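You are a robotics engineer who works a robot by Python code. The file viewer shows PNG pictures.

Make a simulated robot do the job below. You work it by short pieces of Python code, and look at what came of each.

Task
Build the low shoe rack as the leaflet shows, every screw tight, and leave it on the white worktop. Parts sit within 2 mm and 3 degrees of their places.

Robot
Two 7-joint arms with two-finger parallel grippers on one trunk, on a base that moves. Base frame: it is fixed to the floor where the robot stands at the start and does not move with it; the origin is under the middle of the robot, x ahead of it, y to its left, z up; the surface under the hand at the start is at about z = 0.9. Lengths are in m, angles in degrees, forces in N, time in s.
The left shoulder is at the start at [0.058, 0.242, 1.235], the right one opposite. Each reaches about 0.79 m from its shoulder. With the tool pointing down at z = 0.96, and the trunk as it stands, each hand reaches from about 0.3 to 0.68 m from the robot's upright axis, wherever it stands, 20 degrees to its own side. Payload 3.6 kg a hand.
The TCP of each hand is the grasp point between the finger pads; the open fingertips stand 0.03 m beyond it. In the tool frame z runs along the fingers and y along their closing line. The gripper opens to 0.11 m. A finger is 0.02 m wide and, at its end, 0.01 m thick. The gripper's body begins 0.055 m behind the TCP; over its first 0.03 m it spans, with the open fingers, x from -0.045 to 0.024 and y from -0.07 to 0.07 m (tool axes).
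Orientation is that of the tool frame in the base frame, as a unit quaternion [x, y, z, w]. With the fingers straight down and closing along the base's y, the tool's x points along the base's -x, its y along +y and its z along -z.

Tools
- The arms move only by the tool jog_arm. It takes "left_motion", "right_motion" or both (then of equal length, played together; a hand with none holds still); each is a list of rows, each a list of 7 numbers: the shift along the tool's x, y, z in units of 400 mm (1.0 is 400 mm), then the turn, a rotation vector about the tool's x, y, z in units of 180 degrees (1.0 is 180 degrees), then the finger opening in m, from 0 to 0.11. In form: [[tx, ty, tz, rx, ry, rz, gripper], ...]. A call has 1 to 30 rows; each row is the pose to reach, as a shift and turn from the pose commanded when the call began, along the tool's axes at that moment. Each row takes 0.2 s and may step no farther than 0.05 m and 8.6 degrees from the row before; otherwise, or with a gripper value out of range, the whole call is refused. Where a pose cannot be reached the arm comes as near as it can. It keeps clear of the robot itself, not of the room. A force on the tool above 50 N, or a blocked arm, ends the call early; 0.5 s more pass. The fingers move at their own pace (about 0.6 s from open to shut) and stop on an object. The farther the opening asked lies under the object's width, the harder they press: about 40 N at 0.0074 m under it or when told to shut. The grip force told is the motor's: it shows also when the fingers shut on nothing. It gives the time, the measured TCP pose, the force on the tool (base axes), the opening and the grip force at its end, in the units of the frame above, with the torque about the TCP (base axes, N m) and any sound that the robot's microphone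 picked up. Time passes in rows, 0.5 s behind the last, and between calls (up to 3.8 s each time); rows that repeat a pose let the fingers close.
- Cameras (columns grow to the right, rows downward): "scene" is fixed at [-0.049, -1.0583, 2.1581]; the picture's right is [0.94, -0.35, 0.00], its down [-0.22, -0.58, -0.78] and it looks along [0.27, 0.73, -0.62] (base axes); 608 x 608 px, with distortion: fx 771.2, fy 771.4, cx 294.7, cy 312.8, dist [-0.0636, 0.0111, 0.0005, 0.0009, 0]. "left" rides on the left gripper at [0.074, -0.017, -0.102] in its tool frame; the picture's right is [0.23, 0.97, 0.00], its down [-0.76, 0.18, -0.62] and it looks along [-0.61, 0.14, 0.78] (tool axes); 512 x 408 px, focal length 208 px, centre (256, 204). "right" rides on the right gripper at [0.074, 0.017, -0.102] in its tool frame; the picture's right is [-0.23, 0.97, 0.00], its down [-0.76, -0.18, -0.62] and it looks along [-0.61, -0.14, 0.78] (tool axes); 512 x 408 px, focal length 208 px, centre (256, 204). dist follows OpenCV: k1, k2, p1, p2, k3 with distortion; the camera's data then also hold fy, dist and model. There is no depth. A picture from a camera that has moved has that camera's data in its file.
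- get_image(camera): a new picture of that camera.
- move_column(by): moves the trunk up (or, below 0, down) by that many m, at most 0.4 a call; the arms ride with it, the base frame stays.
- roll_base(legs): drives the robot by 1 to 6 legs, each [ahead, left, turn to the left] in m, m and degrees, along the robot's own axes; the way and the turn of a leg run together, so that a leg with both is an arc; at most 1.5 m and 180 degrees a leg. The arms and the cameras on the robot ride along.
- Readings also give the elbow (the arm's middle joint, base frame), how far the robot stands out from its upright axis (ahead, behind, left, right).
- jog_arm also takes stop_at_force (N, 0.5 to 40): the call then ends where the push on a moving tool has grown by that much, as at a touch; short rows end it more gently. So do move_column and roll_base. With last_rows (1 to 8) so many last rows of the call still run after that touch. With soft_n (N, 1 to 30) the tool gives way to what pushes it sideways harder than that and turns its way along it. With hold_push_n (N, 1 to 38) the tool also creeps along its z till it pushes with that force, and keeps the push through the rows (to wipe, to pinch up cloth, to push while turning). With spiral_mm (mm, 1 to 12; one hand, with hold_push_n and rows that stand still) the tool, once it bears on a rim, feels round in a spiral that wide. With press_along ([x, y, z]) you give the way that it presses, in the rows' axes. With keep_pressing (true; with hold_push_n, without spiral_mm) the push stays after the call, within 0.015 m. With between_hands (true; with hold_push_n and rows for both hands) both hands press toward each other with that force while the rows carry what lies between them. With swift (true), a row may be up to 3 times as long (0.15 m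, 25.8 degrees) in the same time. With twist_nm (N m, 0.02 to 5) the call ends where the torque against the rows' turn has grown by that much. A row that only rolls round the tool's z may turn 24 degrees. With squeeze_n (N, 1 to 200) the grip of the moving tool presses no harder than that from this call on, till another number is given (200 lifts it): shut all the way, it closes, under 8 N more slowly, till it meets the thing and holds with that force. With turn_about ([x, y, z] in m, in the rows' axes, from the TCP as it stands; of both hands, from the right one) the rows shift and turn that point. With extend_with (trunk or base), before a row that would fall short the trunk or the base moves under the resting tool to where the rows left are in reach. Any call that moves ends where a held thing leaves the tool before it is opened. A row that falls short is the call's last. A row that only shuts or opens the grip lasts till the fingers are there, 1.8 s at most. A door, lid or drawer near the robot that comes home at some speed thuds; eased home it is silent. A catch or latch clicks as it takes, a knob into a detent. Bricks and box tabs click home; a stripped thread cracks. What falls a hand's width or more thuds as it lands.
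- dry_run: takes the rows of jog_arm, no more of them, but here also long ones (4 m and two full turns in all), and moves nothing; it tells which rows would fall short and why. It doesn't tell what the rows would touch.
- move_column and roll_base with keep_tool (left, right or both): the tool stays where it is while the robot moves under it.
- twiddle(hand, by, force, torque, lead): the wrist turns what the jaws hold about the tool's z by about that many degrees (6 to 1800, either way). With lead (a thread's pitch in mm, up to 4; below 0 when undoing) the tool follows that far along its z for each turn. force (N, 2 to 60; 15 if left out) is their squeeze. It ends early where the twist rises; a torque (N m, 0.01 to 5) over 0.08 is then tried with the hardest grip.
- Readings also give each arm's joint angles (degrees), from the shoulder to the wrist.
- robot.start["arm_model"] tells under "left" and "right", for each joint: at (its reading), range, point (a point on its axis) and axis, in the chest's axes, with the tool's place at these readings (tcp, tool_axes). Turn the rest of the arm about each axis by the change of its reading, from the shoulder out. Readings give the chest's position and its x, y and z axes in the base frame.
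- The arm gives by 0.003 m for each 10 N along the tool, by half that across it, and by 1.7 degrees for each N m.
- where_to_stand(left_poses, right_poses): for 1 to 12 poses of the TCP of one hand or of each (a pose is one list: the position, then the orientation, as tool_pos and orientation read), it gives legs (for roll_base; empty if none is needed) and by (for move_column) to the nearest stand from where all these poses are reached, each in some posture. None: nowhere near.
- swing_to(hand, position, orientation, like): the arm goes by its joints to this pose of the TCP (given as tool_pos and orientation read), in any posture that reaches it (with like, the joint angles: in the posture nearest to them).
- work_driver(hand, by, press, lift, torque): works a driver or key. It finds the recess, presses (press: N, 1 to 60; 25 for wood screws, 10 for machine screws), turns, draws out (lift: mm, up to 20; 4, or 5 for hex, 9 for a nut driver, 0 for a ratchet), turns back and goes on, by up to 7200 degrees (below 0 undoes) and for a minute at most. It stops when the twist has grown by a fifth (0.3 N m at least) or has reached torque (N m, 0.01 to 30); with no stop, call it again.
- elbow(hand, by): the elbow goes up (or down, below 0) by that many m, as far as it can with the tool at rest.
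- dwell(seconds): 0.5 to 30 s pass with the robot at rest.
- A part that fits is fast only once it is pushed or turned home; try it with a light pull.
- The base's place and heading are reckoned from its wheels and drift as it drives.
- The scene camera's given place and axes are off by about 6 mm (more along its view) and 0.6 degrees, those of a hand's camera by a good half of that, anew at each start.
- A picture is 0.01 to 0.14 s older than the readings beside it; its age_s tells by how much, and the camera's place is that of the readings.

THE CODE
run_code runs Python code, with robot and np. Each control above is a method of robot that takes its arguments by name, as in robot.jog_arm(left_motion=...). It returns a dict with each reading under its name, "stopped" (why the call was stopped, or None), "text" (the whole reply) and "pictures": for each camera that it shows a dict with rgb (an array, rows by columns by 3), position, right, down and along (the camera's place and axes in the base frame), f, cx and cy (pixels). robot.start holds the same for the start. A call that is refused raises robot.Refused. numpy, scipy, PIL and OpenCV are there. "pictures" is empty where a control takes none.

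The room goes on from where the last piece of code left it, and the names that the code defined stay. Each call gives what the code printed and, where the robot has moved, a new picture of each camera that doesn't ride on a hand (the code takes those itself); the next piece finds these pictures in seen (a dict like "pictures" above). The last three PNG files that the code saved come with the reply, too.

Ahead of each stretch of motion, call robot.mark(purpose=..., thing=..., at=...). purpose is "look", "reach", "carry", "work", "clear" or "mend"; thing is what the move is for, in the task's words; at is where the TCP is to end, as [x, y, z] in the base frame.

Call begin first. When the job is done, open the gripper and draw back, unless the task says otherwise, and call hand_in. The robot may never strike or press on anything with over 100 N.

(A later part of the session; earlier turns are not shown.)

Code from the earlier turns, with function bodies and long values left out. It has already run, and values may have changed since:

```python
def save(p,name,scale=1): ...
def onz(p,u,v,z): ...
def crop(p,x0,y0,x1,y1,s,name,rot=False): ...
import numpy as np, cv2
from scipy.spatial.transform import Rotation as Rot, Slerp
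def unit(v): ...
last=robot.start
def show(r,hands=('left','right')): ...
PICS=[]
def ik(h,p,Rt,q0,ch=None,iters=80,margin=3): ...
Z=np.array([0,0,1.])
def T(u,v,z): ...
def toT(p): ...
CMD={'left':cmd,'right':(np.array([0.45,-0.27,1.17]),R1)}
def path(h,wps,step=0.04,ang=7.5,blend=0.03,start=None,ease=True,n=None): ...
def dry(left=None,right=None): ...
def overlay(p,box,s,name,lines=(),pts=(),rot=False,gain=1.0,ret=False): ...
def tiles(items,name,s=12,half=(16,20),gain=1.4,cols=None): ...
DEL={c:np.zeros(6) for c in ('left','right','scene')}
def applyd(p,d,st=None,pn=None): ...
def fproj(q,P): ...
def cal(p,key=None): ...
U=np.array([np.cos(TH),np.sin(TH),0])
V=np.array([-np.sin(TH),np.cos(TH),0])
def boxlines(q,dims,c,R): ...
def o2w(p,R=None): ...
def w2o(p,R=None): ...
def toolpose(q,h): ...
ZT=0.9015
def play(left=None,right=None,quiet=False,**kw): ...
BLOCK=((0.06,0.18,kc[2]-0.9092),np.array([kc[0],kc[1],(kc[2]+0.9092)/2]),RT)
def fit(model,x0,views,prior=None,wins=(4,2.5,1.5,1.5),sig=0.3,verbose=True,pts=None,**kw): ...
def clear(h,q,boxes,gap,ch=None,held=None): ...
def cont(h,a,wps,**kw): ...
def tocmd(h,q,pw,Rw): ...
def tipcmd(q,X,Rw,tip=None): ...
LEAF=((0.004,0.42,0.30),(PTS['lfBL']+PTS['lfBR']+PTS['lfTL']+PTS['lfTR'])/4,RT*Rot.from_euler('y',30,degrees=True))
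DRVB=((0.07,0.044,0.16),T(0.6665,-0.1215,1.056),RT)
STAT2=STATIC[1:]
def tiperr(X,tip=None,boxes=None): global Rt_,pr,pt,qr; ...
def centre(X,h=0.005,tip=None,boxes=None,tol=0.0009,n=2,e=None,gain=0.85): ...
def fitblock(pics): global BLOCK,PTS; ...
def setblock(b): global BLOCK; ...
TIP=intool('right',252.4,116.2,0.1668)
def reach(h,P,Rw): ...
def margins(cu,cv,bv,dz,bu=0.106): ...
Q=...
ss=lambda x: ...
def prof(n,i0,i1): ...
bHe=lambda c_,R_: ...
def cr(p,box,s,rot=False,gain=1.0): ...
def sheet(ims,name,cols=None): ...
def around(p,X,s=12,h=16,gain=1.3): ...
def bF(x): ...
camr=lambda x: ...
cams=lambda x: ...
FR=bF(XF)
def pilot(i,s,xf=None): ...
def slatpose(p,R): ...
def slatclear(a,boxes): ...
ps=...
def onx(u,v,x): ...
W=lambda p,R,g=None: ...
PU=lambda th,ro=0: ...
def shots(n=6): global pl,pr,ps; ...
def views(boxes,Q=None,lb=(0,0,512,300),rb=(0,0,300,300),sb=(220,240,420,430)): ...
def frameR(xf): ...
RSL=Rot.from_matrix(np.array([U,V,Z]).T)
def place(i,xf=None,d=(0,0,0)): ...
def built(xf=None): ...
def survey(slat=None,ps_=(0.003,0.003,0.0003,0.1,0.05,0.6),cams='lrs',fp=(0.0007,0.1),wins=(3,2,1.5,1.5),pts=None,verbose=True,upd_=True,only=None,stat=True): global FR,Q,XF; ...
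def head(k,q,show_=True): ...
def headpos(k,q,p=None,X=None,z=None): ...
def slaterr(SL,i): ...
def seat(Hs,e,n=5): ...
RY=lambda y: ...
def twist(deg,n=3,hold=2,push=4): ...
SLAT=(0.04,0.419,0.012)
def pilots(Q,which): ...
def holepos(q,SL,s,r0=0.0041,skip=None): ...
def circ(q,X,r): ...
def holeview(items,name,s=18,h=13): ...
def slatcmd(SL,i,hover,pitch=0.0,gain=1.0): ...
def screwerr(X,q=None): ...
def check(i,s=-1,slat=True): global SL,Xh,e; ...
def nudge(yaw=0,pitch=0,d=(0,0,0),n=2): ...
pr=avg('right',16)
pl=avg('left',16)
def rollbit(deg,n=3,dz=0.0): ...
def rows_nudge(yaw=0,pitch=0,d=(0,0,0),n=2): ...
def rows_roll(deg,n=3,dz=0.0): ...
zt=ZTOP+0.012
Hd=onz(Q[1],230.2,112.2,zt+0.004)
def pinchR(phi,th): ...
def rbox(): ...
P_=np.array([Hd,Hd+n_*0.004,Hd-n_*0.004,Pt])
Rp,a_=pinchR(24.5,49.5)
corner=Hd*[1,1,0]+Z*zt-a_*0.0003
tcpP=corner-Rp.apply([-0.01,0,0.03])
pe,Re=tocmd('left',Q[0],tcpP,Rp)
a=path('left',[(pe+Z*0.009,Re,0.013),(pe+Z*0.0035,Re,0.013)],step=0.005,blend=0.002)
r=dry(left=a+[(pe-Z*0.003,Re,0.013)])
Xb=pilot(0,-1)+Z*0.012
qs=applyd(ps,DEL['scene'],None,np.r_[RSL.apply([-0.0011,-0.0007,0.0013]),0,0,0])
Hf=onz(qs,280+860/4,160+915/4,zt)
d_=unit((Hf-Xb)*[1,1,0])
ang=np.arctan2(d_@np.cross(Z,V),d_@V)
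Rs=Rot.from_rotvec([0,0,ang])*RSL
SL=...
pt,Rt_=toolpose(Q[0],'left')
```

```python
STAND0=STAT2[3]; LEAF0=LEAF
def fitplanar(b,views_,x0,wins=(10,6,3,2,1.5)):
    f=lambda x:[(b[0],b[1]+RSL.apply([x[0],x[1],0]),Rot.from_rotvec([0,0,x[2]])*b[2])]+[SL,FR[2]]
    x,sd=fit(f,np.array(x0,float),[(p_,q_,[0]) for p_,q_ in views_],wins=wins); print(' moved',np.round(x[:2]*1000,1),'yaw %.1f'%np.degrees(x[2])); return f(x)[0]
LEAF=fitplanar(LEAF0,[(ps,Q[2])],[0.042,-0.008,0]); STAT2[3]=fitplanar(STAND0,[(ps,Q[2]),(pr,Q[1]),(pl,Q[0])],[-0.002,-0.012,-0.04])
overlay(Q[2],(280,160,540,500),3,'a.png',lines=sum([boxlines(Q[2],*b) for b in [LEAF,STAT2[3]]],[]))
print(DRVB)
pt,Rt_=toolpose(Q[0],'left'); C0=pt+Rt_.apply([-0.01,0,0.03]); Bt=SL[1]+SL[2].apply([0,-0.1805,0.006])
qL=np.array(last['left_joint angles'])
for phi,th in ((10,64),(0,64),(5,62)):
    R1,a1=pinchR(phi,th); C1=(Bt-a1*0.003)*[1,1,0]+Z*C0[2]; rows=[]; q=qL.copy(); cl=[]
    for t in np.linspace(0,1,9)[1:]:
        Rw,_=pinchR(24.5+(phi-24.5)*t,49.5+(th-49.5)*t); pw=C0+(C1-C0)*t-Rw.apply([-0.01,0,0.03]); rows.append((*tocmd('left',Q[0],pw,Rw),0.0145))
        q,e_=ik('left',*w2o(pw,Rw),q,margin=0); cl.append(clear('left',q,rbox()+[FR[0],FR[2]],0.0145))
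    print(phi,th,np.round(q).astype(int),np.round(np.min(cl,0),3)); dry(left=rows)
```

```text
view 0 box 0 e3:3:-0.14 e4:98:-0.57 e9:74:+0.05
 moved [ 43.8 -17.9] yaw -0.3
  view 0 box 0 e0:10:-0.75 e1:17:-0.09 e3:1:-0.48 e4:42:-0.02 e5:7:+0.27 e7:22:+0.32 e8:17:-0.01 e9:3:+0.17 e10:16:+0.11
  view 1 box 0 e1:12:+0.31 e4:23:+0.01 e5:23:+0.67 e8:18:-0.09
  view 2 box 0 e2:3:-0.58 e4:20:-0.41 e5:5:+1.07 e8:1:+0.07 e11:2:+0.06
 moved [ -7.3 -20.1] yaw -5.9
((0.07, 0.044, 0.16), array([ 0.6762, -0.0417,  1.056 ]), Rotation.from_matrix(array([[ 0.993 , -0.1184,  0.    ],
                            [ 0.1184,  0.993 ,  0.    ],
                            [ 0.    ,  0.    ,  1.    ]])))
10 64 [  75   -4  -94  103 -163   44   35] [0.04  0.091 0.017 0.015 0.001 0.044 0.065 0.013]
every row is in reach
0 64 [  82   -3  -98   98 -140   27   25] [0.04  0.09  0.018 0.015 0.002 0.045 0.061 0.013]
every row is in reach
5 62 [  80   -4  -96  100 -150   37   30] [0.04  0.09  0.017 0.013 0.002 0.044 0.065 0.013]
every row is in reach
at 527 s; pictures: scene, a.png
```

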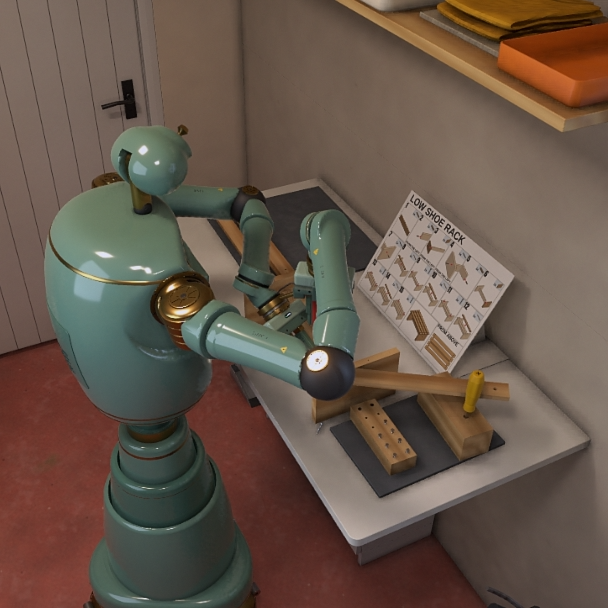

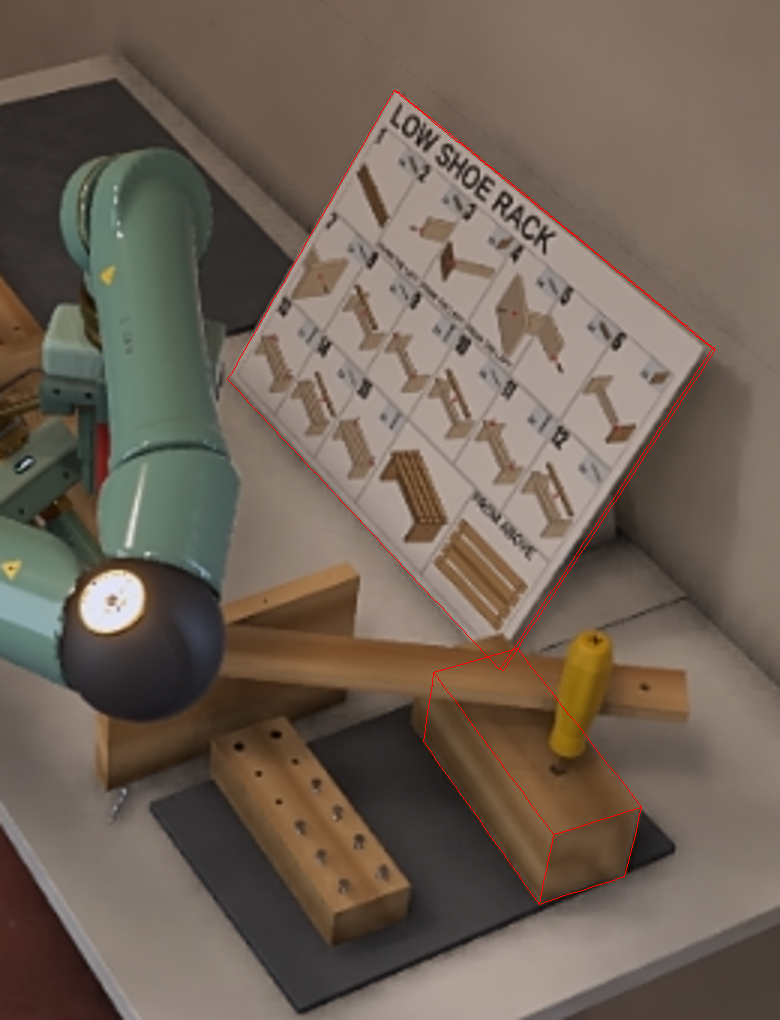

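```python
R1,a1=pinchR(5,62); C1=(Bt-a1*0.003)*[1,1,0]+Z*(C0[2]+0.0)
def clawrow(t,dz=0.0):
    Rw,_=pinchR(24.5+(5-24.5)*t,49.5+(62-49.5)*t); pw=C0+(C1-C0)*t+Z*dz-Rw.apply([-0.01,0,0.03]); return (*tocmd('left',Q[0],pw,Rw),0.013)
robot.mark(purpose='mend',thing='first slat, stuck on the bit',at=[float(x) for x in clawrow(1)[0]])
r=play(left=[clawrow(t,0.0003) for t in (0.06,0.14,0.24,0.34,0.40)],stop_at_force=7); show(r,['right'])
def slatnow():
    global SL
    shots(6); SL=survey(SL,ps_=(0.003,0.003,0.004,2,2,2),fp=(0.001,0.2),only=dict(r=list(range(len(FR)+2)),l=[0,1,3,4],s=[0,1,2,3,4]),verbose=False,wins=(5,3,2,1.5))
    print('holes',toT(SL[1]+SL[2].apply([0,-0.1805,0.006])),toT(SL[1]+SL[2].apply([0,0.1805,0.006])),'normal',np.degrees(toT(SL[2].apply([0,0,1]))[:2]),'dir',toT(SL[2].apply([0,1,0])))
    pt,Rt_=toolpose(Q[1],'right'); print('bit tip',toT(pt+Rt_.apply(TIP)))
    pt,Rt_=toolpose(Q[0],'left'); print('corner',np.round(toT(pt+Rt_.apply([-0.01,0,0.03])),4))
    sheet([cr(pl,(176,60,336,220),5,gain=1.2),cr(pr,(170,40,330,200),5)],'a.png')
slatnow()
```

```text
t 528.1 stopped: None
  left [0.409  0.0687 1.0708] [ 0.746 -0.488  0.379  0.248] F [-0.5, 2.1, 1.9] M [0.03, -0.03, 0.02] gap 0.0136 0.6 q [82.4, -7.1, -95.7, 105.8, -160.9, 60.0, 39.0]
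  | left joints allow a turn about the tool's z of: [260.0, -150.0]
left cmd [0.4095 0.0664 1.0694] meas-cmd [-0.4803  2.3266  1.4276] [0.1894 0.178  0.1605]
t 528.1 stopped: None
  right [0.4218 0.0345 1.2043] [0.878 0.479 0.008 0.004] F [0.6, -0.2, 0.6] M [-0.1, -0.1, 0.0] gap 0.0417 39.4 q [108.5, 69.9, -74.1, 133.2, -118.3, 135.7, -33.5]
  | left joints allow a turn about the tool's z of: [260.0, -150.0]
 frame [-0.3  -0.24] 0.01  slat [ 1.29  1.45 -1.75] [ 1.12 -0.09  1.05] sd [0.21 0.22 0.33]  pn [[-0.8, -0.5, -0.4], [0.8, -0.3, 0.6], [-0.9, -0.6, 1.3]]
holes [ 0.4203 -0.0177  1.0434] [ 0.722  -0.2156  1.0328] normal [ 0.3546 -2.5332] dir [ 0.8359 -0.5481 -0.0294]
bit tip [ 0.4207 -0.0168  1.0386]
corner [0.4153 0.0034 1.0443]
at 528 s; pictures: scene, a.png
```

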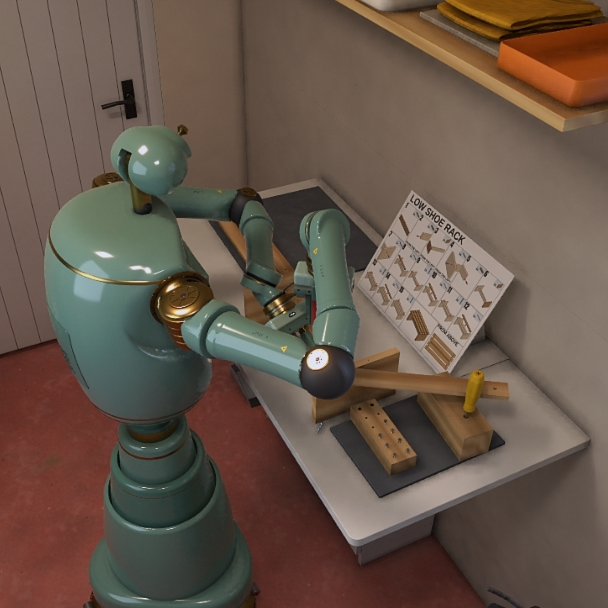

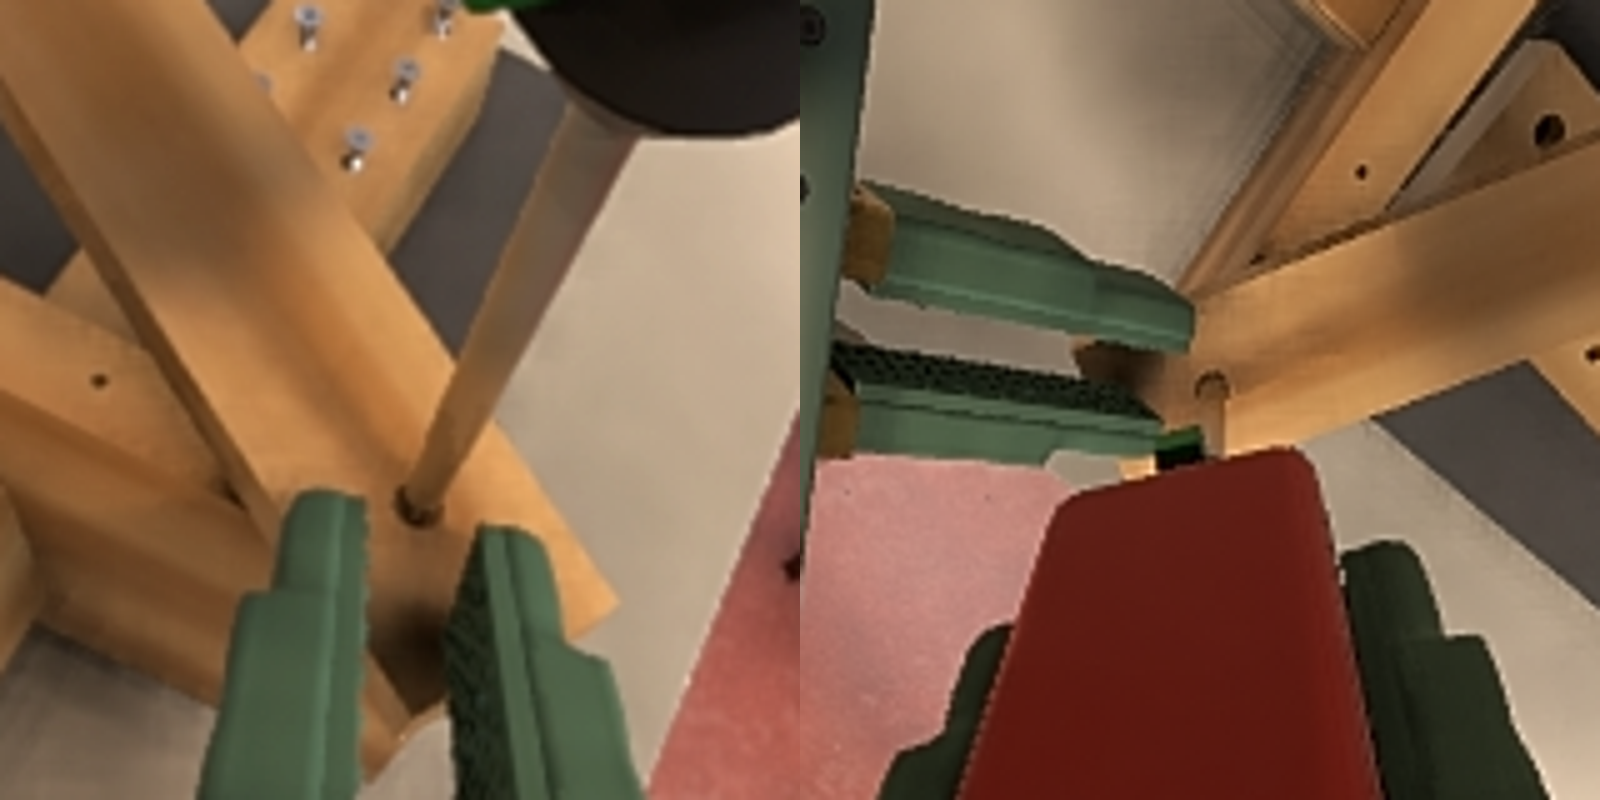

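```python
Bt=SL[1]+SL[2].apply([0,-0.1805,0.006]); C1=(Bt-a1*0.002)*[1,1,0]+Z*C0[2]
aL=[clawrow(t,dz) for t,dz in ((0.48,-0.0005),(0.6,-0.001),(0.72,-0.0013),(0.84,-0.0015),(0.94,-0.0017),(1.0,-0.0019))]
p0,R0=CMD['right']; aR=[(p0+Z*z,R0,0.0) for z in (0.0004,0.0008,0.001,0.001,0.001,0.001)]
r=play(left=aL,right=aR,stop_at_force=12); slatnow()
```

```text
t 530.0 stopped: None
  left [0.4183 0.0511 1.0642] [ 0.662 -0.542  0.402  0.326] F [0.7, -0.2, 2.0] M [-0.04, -0.02, 0.04] gap 0.0135 0.1 q [79.1, -4.9, -96.1, 99.2, -149.9, 36.9, 29.4]
  right [0.4215 0.0349 1.2044] [0.878 0.479 0.006 0.007] F [1.6, -1.2, 2.6] M [-0.29, -0.12, 0.03] gap 0.0417 40.0 q [108.7, 69.6, -74.2, 133.3, -118.4, 136.0, -33.3]
  | left joints allow a turn about the tool's z of: [240.0, -140.0]
  | right joints allow a turn about the tool's z of: [220.0, -140.0]
left cmd [0.4193 0.0524 1.0644] meas-cmd [-1.0304 -1.3229 -0.1692] [-0.1646 -0.0967  0.0385]
right cmd [0.4217 0.0337 1.2028] meas-cmd [-0.2005  1.2156  1.5952] [-0.6028 -0.3466 -0.5108]
 frame [0.08 0.04] -0.056  slat [-0.33 -0.14 -1.39] [ 1.31 -0.25 -0.22] sd [0.25 0.24 0.31]  pn [[-0.2, -0.2, 0.2], [0.7, -0.7, 1.2], [-1.0, -0.8, 1.6]]
holes [ 0.4203 -0.0176  1.0436] [ 0.7213 -0.2163  1.0298] normal [ 0.0906 -3.8458] dir [ 0.834  -0.5504 -0.0384]
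bit tip [ 0.4206 -0.0168  1.0387]
corner [ 0.4195 -0.0188  1.043 ]
at 530 s; pictures: scene, a.png
```

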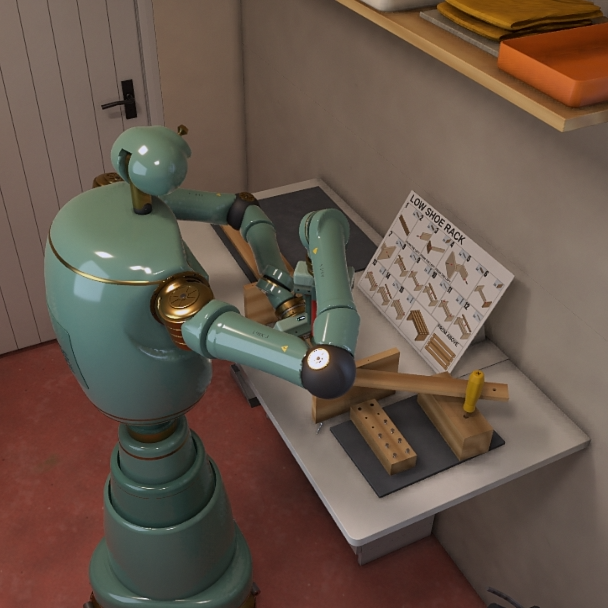

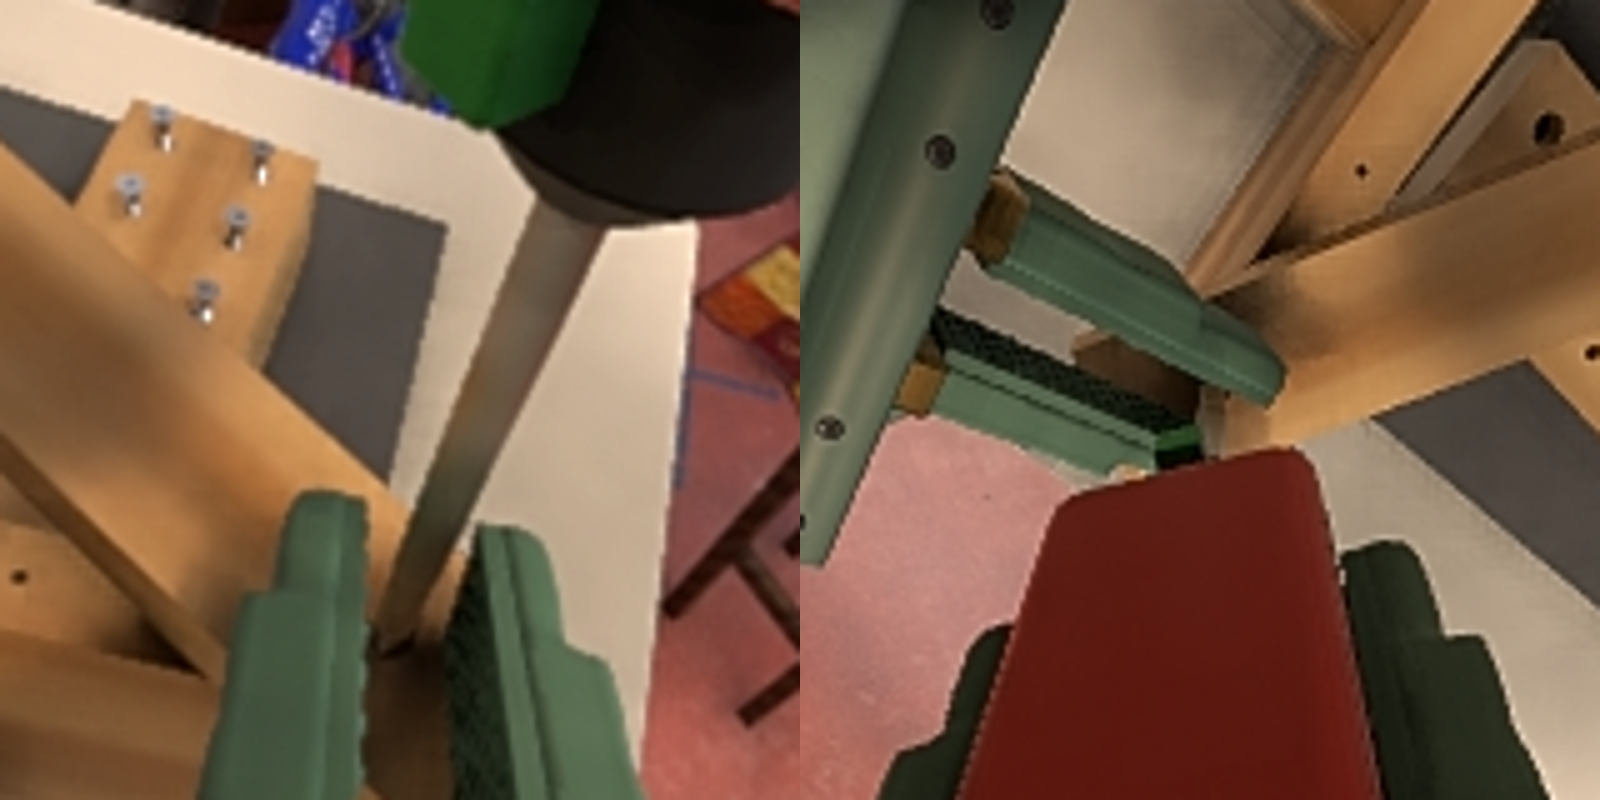

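```python
pc,Rc=CMD['left']; dn=Rc.inv().apply(-Z); print(dn)
r=play(left=[(pc+V*0.002,Rc,0.013)]*5,hold_push_n=25,press_along=[float(x) for x in dn],keep_pressing=True); show(r,['right']); slatnow()
```

```text
[-0.8843  0.0031  0.467 ]
  CMD re-estimated
t 531.5 stopped: None
  left [0.417  0.0533 1.0639] [ 0.654 -0.54   0.412  0.333] F [0.7, -0.7, 25.6] M [-0.59, -0.11, 0.01] gap 0.0135 0.0 q [77.2, -3.9, -95.7, 99.8, -152.0, 35.7, 29.4]
  | left joints allow a turn about the tool's z of: [230.0, -140.0]
left cmd [0.4171 0.0538 1.0561] meas-cmd [-0.0697 -0.4722  7.7538] [-1.7083 -0.7135 -0.2552]
t 531.5 stopped: None
  right [0.4201 0.0336 1.2034] [0.878 0.479 0.01  0.006] F [1.3, -1.8, 0.7] M [-0.24, -0.22, -0.01] gap 0.0417 40.2 q [108.4, 69.7, -74.1, 133.5, -118.4, 135.6, -33.1]
  | left joints allow a turn about the tool's z of: [230.0, -140.0]
 frame [ 0.01 -0.05] 0.027  slat [-0.2   0.3   6.34] [-3.49 -0.36  0.03] sd [0.21 0.23 0.31]  pn [[-0.3, -0.7, 0.3], [-0.1, -0.9, 0.7], [-1.0, -0.7, 1.5]]
holes [ 0.4199 -0.0168  1.043 ] [ 0.7212 -0.2158  1.0431] normal [-0.2685 -0.3618] dir [ 0.8344 -0.5511  0.0004]
bit tip [ 0.4207 -0.0161  1.0383]
corner [ 0.4182 -0.0169  1.0424]
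at 531 s; pictures: scene, a.png
```

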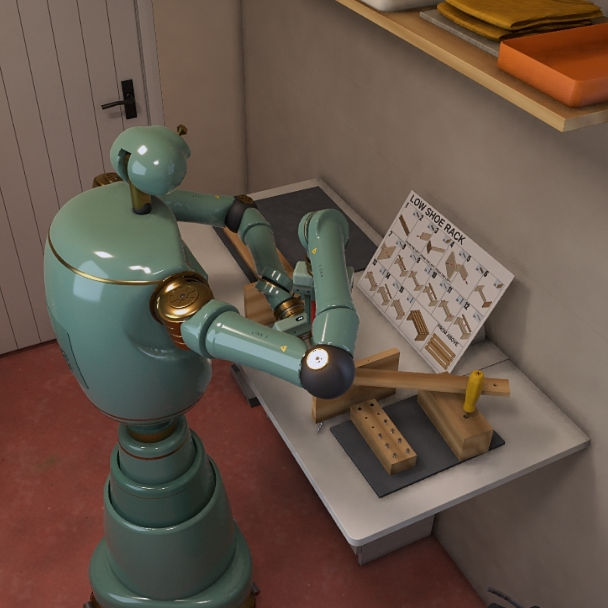

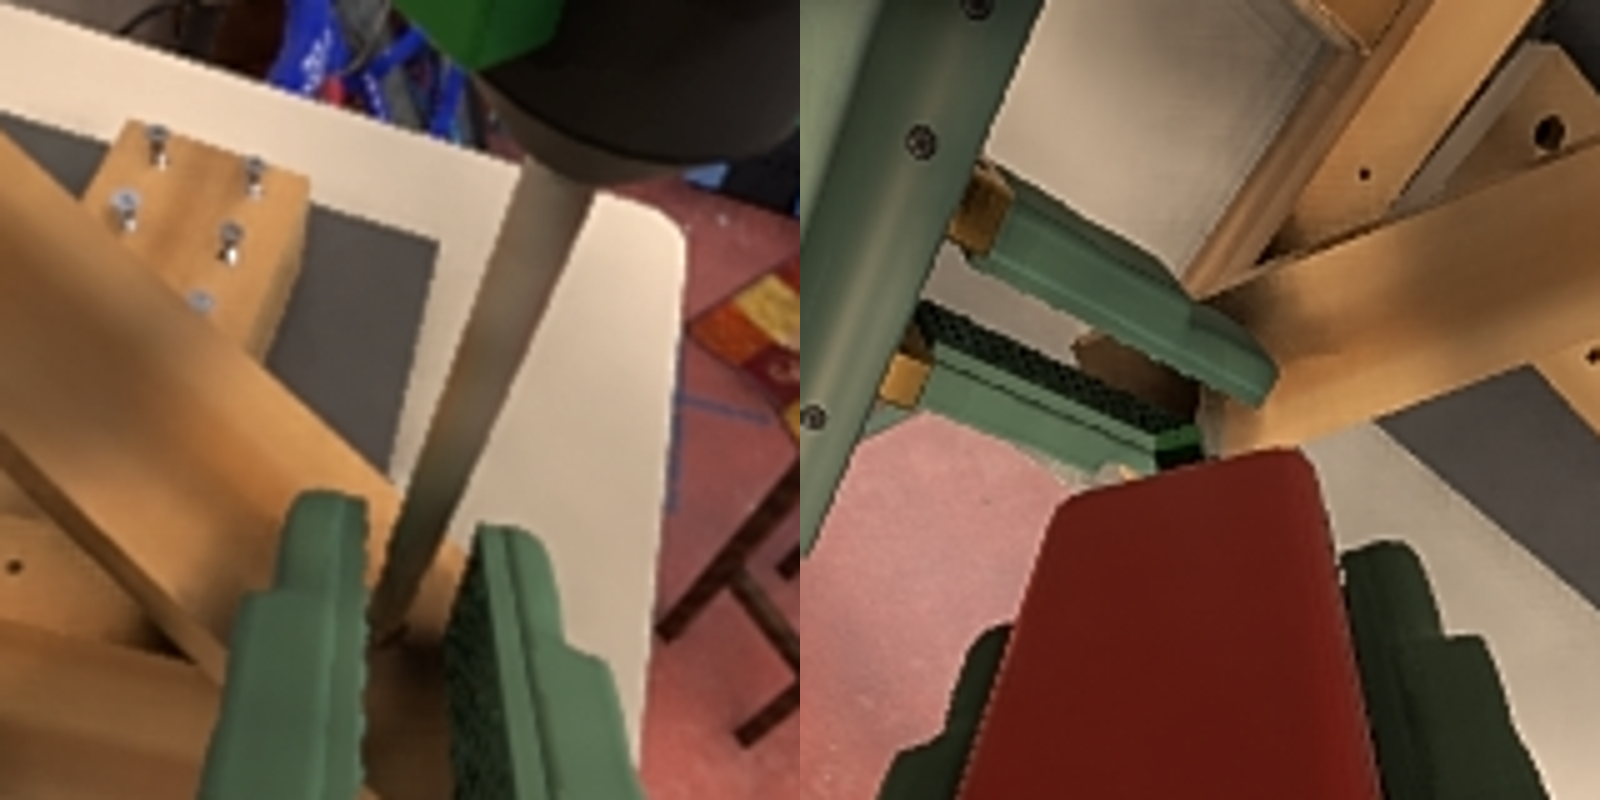

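```python
p0,R0=CMD['right']
r=play(right=[(p0+Z*z+np.array([0.0005,-0.0007,0])*min(1,z/0.004),R0,0.0) for z in (0.002,0.004,0.007,0.011,0.016)],stop_at_force=15); show(r,['left']); slatnow()
```

```text
t 533.4 stopped: None
  right [0.422  0.0343 1.2192] [0.878 0.479 0.007 0.002] F [-0.2, 0.4, -3.2] M [-0.02, 0.02, -0.01] gap 0.0417 39.9 q [110.9, 69.1, -74.0, 131.3, -118.0, 138.4, -35.6]
  | right joints allow a turn about the tool's z of: [220.0, -140.0]
right cmd [0.4222 0.033  1.2188] meas-cmd [-0.2005  1.3156  0.3952] [-0.0458 -0.1703 -0.5074]
t 533.4 stopped: None
  left [0.4168 0.0535 1.0639] [ 0.654 -0.54   0.411  0.333] F [0.5, -1.4, 25.0] M [-0.58, -0.09, 0.02] gap 0.0135 0.0 q [77.2, -3.9, -95.7, 99.8, -152.0, 35.8, 29.4]
  | right joints allow a turn about the tool's z of: [220.0, -140.0]
 frame [0.15 0.1 ] -0.01  slat [-0.04  0.1  -0.02] [-0.41  0.24 -0.04] sd [0.22 0.22 0.32]  pn [[-0.2, -0.5, 0.3], [0.3, -0.0, 1.3], [-0.9, -0.6, 1.4]]
holes [ 0.42   -0.0166  1.0429] [ 0.7211 -0.2157  1.0432] normal [-0.0298  0.0514] dir [ 0.8341 -0.5517  0.0009]
bit tip [ 0.4211 -0.0159  1.0536]
corner [ 0.4181 -0.0166  1.0424]
at 533 s; pictures: scene, a.png
```

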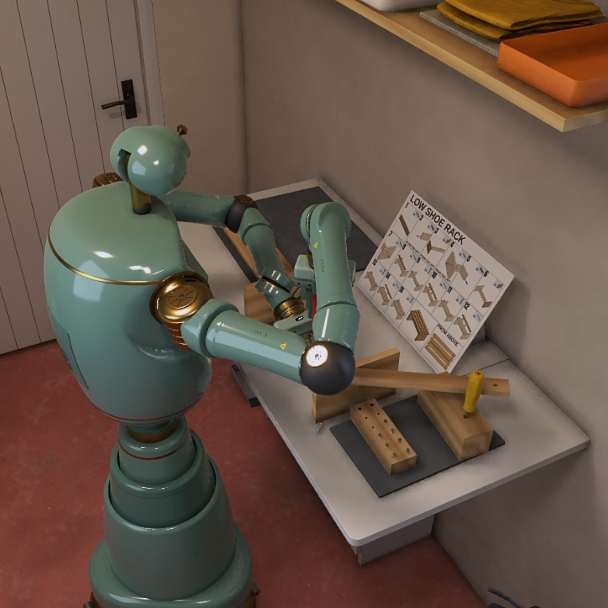

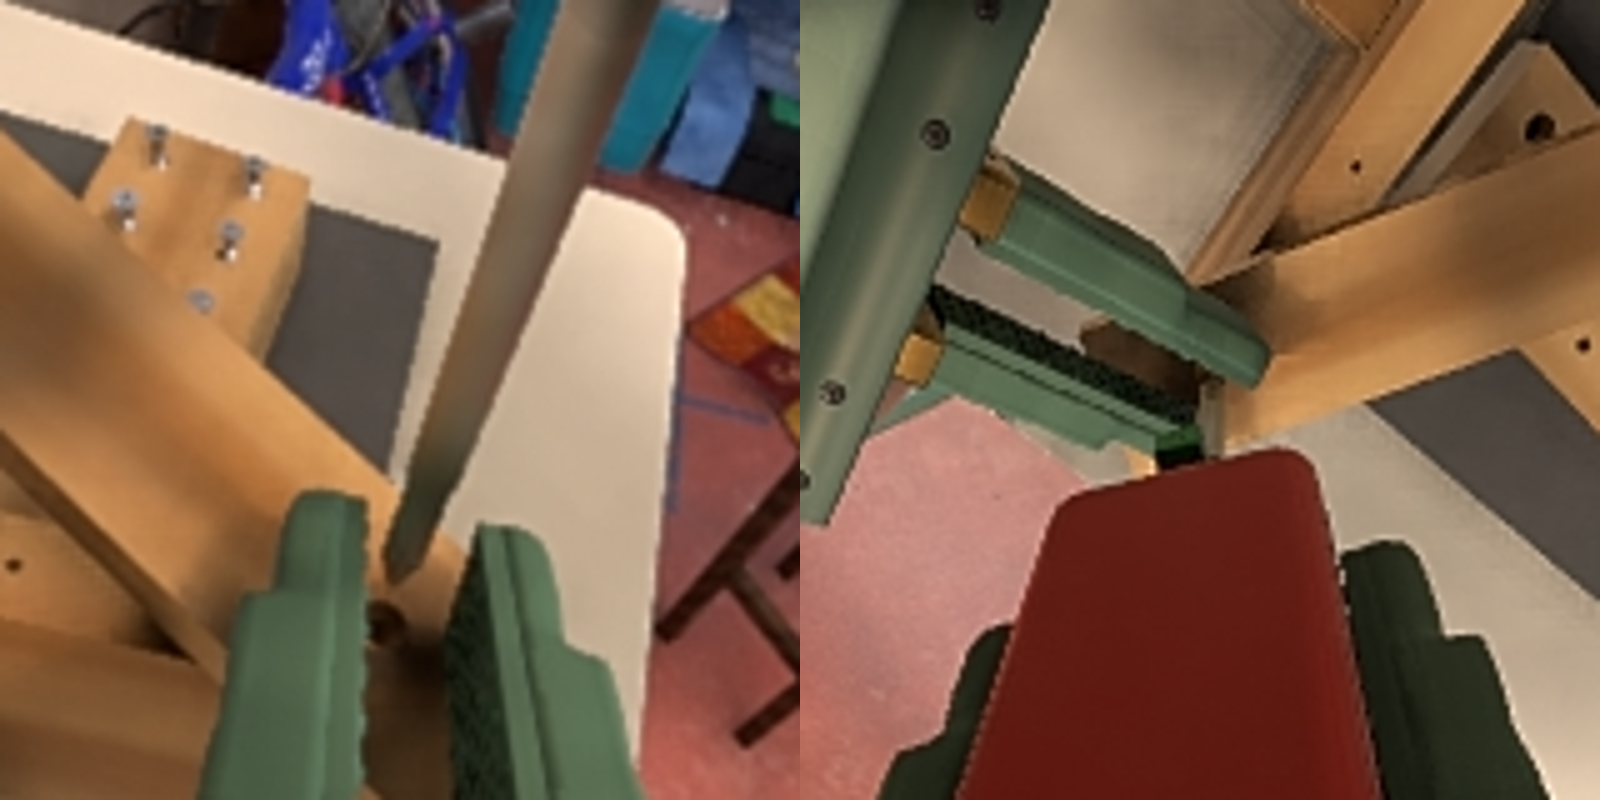

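```python
shots(12)
SL=survey(SL,ps_=(0.001,0.001,0.001,0.5,0.5,0.5),fp=(0.0005,0.1),only=dict(r=list(range(len(FR)+2)),l=[0,1,3,4],s=[0,1,2,3,4]),verbose=False)
pt,Rt_=toolpose(Q[1],'right')
tiles([(pl,254,174),(ps,319,427),(ps,460,410)],'a.png',s=14,half=(18,22),gain=1.3)
print(fproj(Q[0],np.array([pt+Rt_.apply(TIP),pt+Rt_.apply(TIP-[0,0,0.03])])))
S0=[p_ for p_ in PICS if p_['cam']=='scene'][-12]
sheet([cr(PICS[209],(400,340,520,480),6,gain=1.2),cr(ps,(400,340,520,480),6,gain=1.2)],'b.png'); print(PICS[209]['cam'])
```

```text
frame [0.01 0.01] -0.001  slat [-0.02  0.02  0.01] [-0.02  0.01 -0.  ] sd [0.21 0.21 0.3 ]  pn [[-0.3, -0.5, 0.3], [0.3, -0.0, 1.3], [-0.9, -0.5, 1.3]]
tile origin 236 152 scale 14
tile origin 301 405 scale 14
tile origin 442 388 scale 14
[[252.8697 177.3206]
 [263.1219 149.4298]]
scene
at 533 s; pictures: a.png, b.png
```

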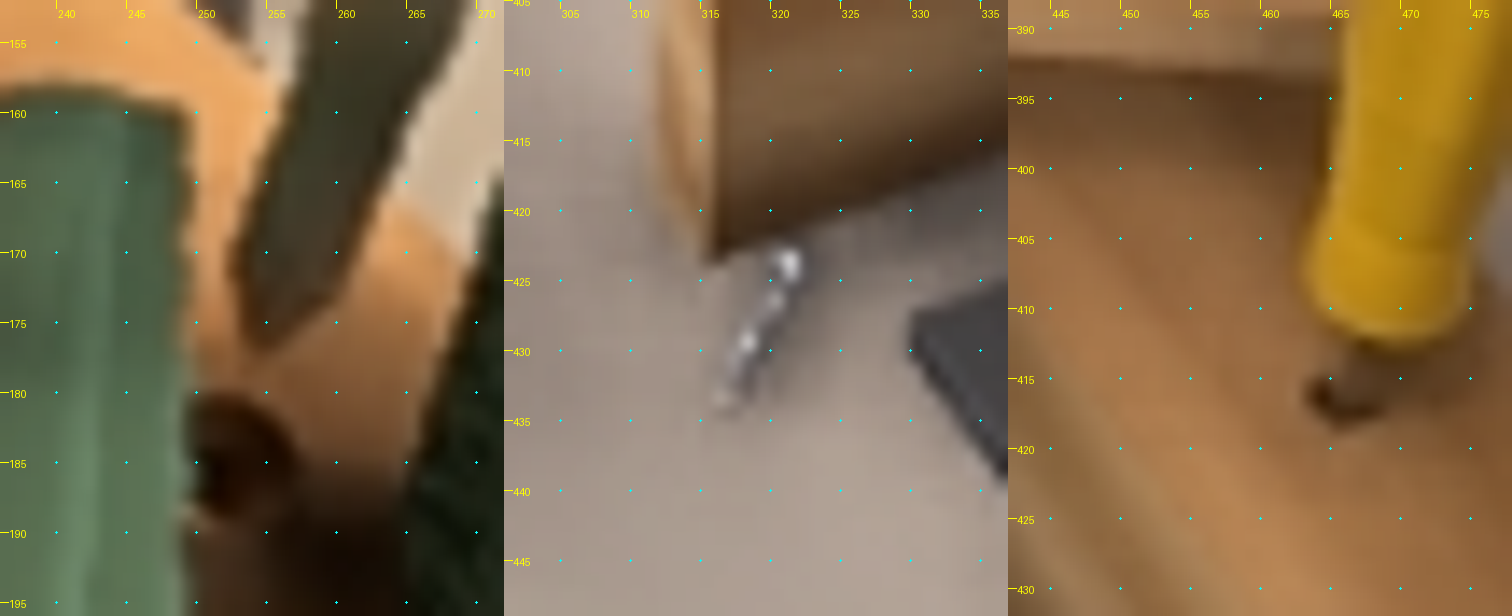

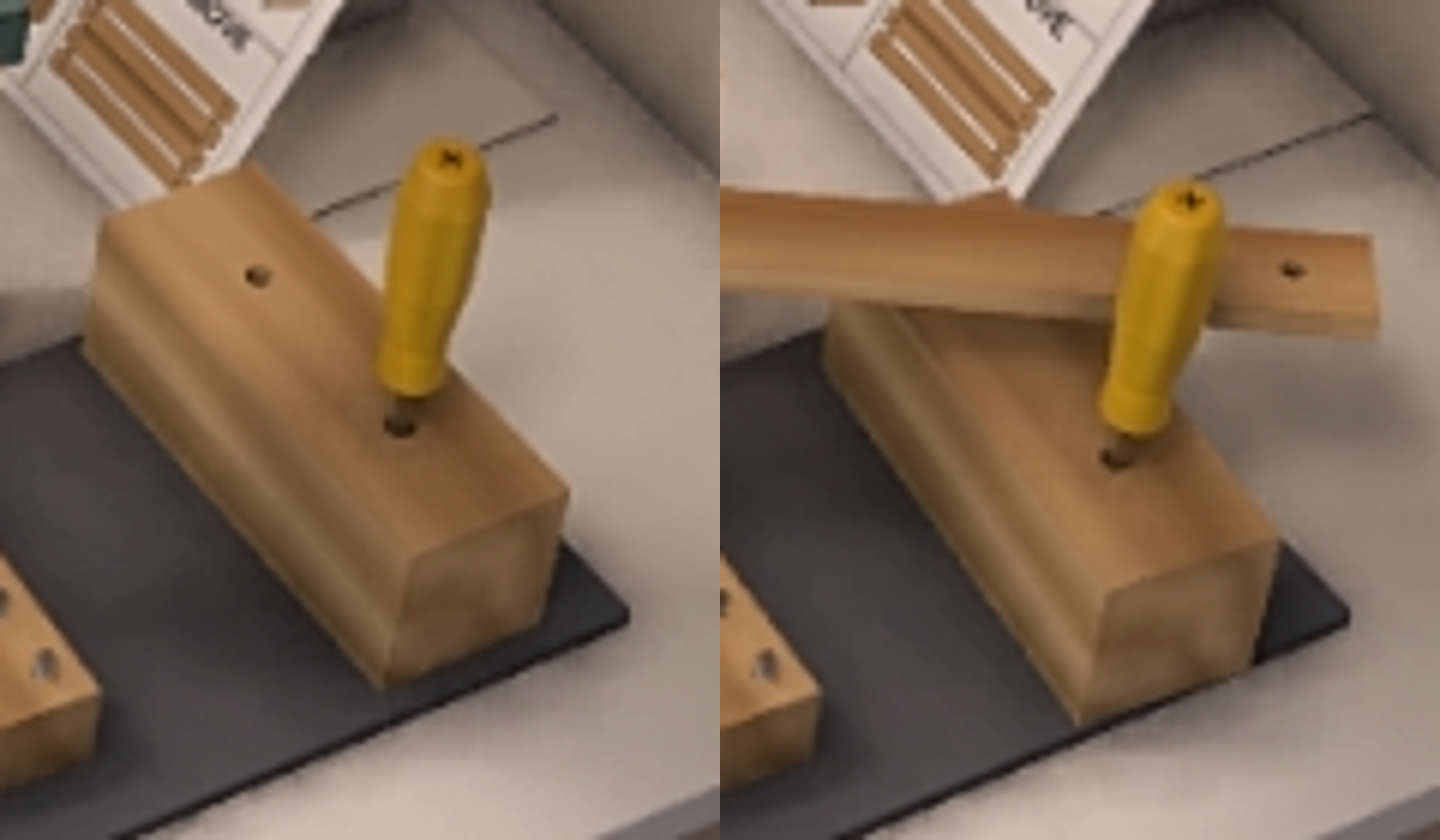

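```python
qs=Q[2]; qs0=applyd(PICS[209],DEL['scene'],None,np.r_[RSL.apply([-0.001,-0.0007,0.0013]),0,0,0])
f=lambda x:[((x[6],x[7],0.072),STAND0[1]+RSL.apply([x[0],x[1],0]),Rot.from_rotvec([0,0,x[2]])*STAND0[2]),((x[6],x[7],0.072),STAND0[1]+RSL.apply([x[3],x[4],0]),Rot.from_rotvec([0,0,x[5]])*STAND0[2])]
xa,_=fit(lambda x:[f(np.r_[x[:3],0,0,0,x[3:]])[0]],[0,0,0,0.07,0.17],[(PICS[209],qs0)],wins=(3,2,1.5)); print(xa)
xb,_=fit(lambda x:[f(np.r_[x[:3],0,0,0,xa[3:]])[0],SL,FR[2]],[-0.004,-0.012,-0.08],[(ps,qs,[0]),(pr,Q[1],[0]),(pl,Q[0],[0])],wins=(6,4,3,2,1.5)); print(xb)
STAND0=f(np.r_[xa[:3],0,0,0,xa[3:]])[0]; STAT2[3]=((xa[3],xa[4],0.072),STAND0[1]+RSL.apply([xb[0]-xa[0],xb[1]-xa[1],0]),Rot.from_rotvec([0,0,xb[2]-xa[2]])*STAND0[2])
HOLE0=T(0.6665,-0.1215,0.981); HOLE=STAT2[3][1]+(STAT2[3][2]*STAND0[2].inv()).apply(HOLE0-STAND0[1]); print('hole',toT(HOLE),'stand moved',toT(STAT2[3][1]-STAND0[1]))
print('screw',toT(onz(qs,321.6,423.3,ZT+0.003)),toT(onz(qs,316.6,434,ZT+0.002)))
Pv=SL[1]+SL[2].apply([0,-0.1805,0.006]); Pv[2]=0
def arc(deg,r=0.17,off=-0.0235,z=1.027): d=U*np.cos(np.radians(deg))+V*np.sin(np.radians(deg)); return Pv+d*r+np.cross(Z,d)*off+Z*z
p0,R0=CMD['right']; TR=lambda X,Rw: (*tipcmd(Q[1],X,Rw),0.0)
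a=path('right',[(p0+Z*0.012-V*0.018+U*0.002,R0),TR(arc(-33.5,0.08,-0.025,1.072),RY(30)),TR(arc(-33.5,0.16,-0.033,1.062),RY(5)),TR(arc(-33.5,0.17,-0.032),RY(0))],step=0.035,blend=0.012)
b=cont('right',a[-1:],[TR(arc(d),RY(0)) for d in (-32,-26,-19.5,-13)],step=0.015)[1:]
print([np.round(toT(o2w(p+R.apply(TIP))),3).tolist() for p,R,g in a+b]); dry(right=a+b)
overlay(qs,(400,340,520,480),6,'a.png',lines=boxlines(qs,*STAT2[3]),pts=fproj(qs,np.array([HOLE])))
```

```text
view 0 box 0 e0:15:+0.88 e1:16:+0.01 e3:15:-0.05 e4:46:-0.06 e5:28:+0.85 e7:41:+0.09 e8:18:+0.43 e9:18:+0.13 e10:17:-0.11
[-0.0003  0.0013  0.0064  0.0684  0.1891]
  view 0 box 0 e0:11:-0.51 e1:17:+0.25 e3:7:-0.07 e4:47:+0.01 e5:7:+0.24 e7:24:+0.02 e8:18:+0.44 e9:8:+0.48 e10:17:-0.06
  view 1 box 0 e1:15:-0.16 e4:23:+0.14 e5:21:+0.92 e8:18:-0.03
  view 2 box 0 e1:17:+0.88 e3:2:+1.44 e4:20:-0.52 e5:15:+0.84 e7:23:-0.07 e8:13:+0.29 e9:5:+1.30 e11:1:+1.17
[-0.0071 -0.0115 -0.0985]
hole [ 0.664  -0.1345  0.981 ] stand moved [-0.0068 -0.0128  0.    ]
screw [ 0.4116 -0.0341  0.9045] [ 0.3872 -0.0561  0.9035]
[[0.422, -0.03, 1.061], [0.438, -0.049, 1.066], [0.456, -0.066, 1.068], [0.474, -0.082, 1.07], [0.492, -0.097, 1.067], [0.51, -0.111, 1.064], [0.528, -0.126, 1.061], [0.54, -0.134, 1.039], [0.544, -0.135, 1.025], [0.548, -0.129, 1.025], [0.556, -0.118, 1.025], [0.563, -0.106, 1.025], [0.571, -0.094, 1.025], [0.577, -0.082, 1.025], [0.579, -0.076, 1.025]]
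every row is in reach
at 533 s; pictures: scene, a.png
```

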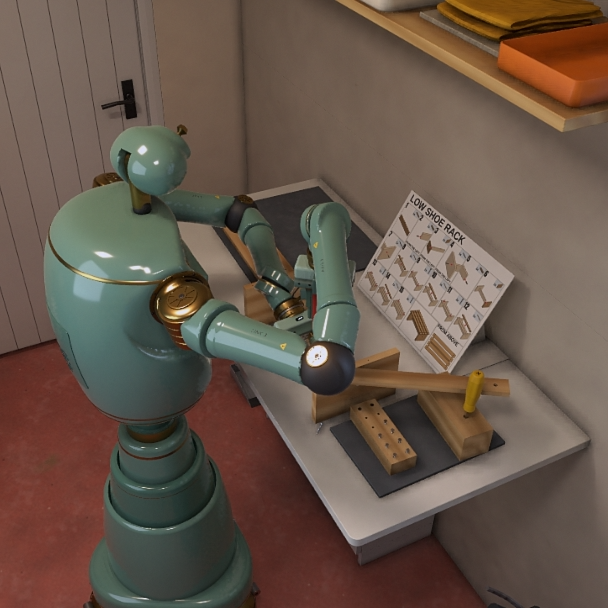

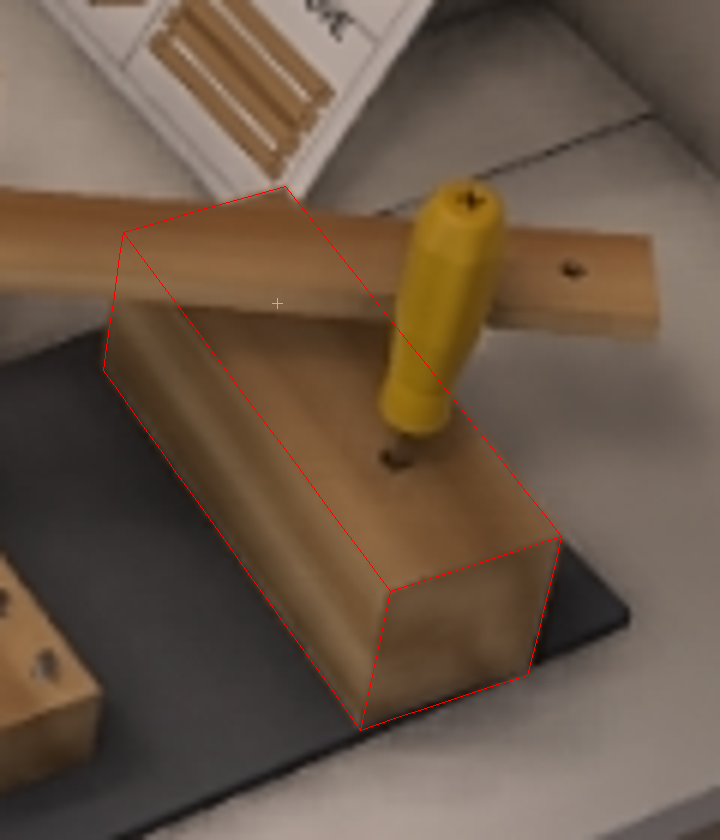

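```python
robot.mark(purpose='mend',thing='first slat, swung clear of the driver stand',at=[float(x) for x in b[-1][0]])
r=play(right=a,quiet=True)
if not r['stopped']: r=play(right=b,stop_at_force=9); show(r,['left'])
shots(6); Dp=Rot.from_rotvec([0,0,np.radians(19)]); SL=(SLAT,Pv+Dp.apply(SL[1]-Pv),Dp*SL[2])
overlay(cal(ps),(280,260,540,500),4,'a.png',lines=boxlines(Q[2],*SL)); save(pr,'b.png',2); save(pl,'c.png',2)
```

```text
t 538.9 stopped: None
  right [ 0.5898 -0.0098  1.1924] [ 0.998  0.06  -0.002  0.001] F [-1.1, -1.3, -2.2] M [-0.09, 0.05, 0.0] gap 0.0417 40.2 q [103.5, 57.9, -79.6, 93.6, -135.8, 136.9, -14.3]
  | right joints allow a turn about the tool's z of: [200.0, -170.0]
right cmd [ 0.5909 -0.0081  1.1916] meas-cmd [-1.1291 -1.6926  0.839 ] [-0.1408  0.0176 -0.5328]
t 538.9 stopped: None
  left [0.4172 0.0533 1.0639] [ 0.655 -0.54   0.411  0.333] F [0.5, -0.4, 24.2] M [-0.59, -0.01, 0.03] gap 0.0135 0.0 q [77.3, -3.9, -95.7, 99.7, -151.7, 35.6, 29.4]
  | right joints allow a turn about the tool's z of: [200.0, -170.0]
at 539 s; pictures: scene, a.png, b.png, c.png
```

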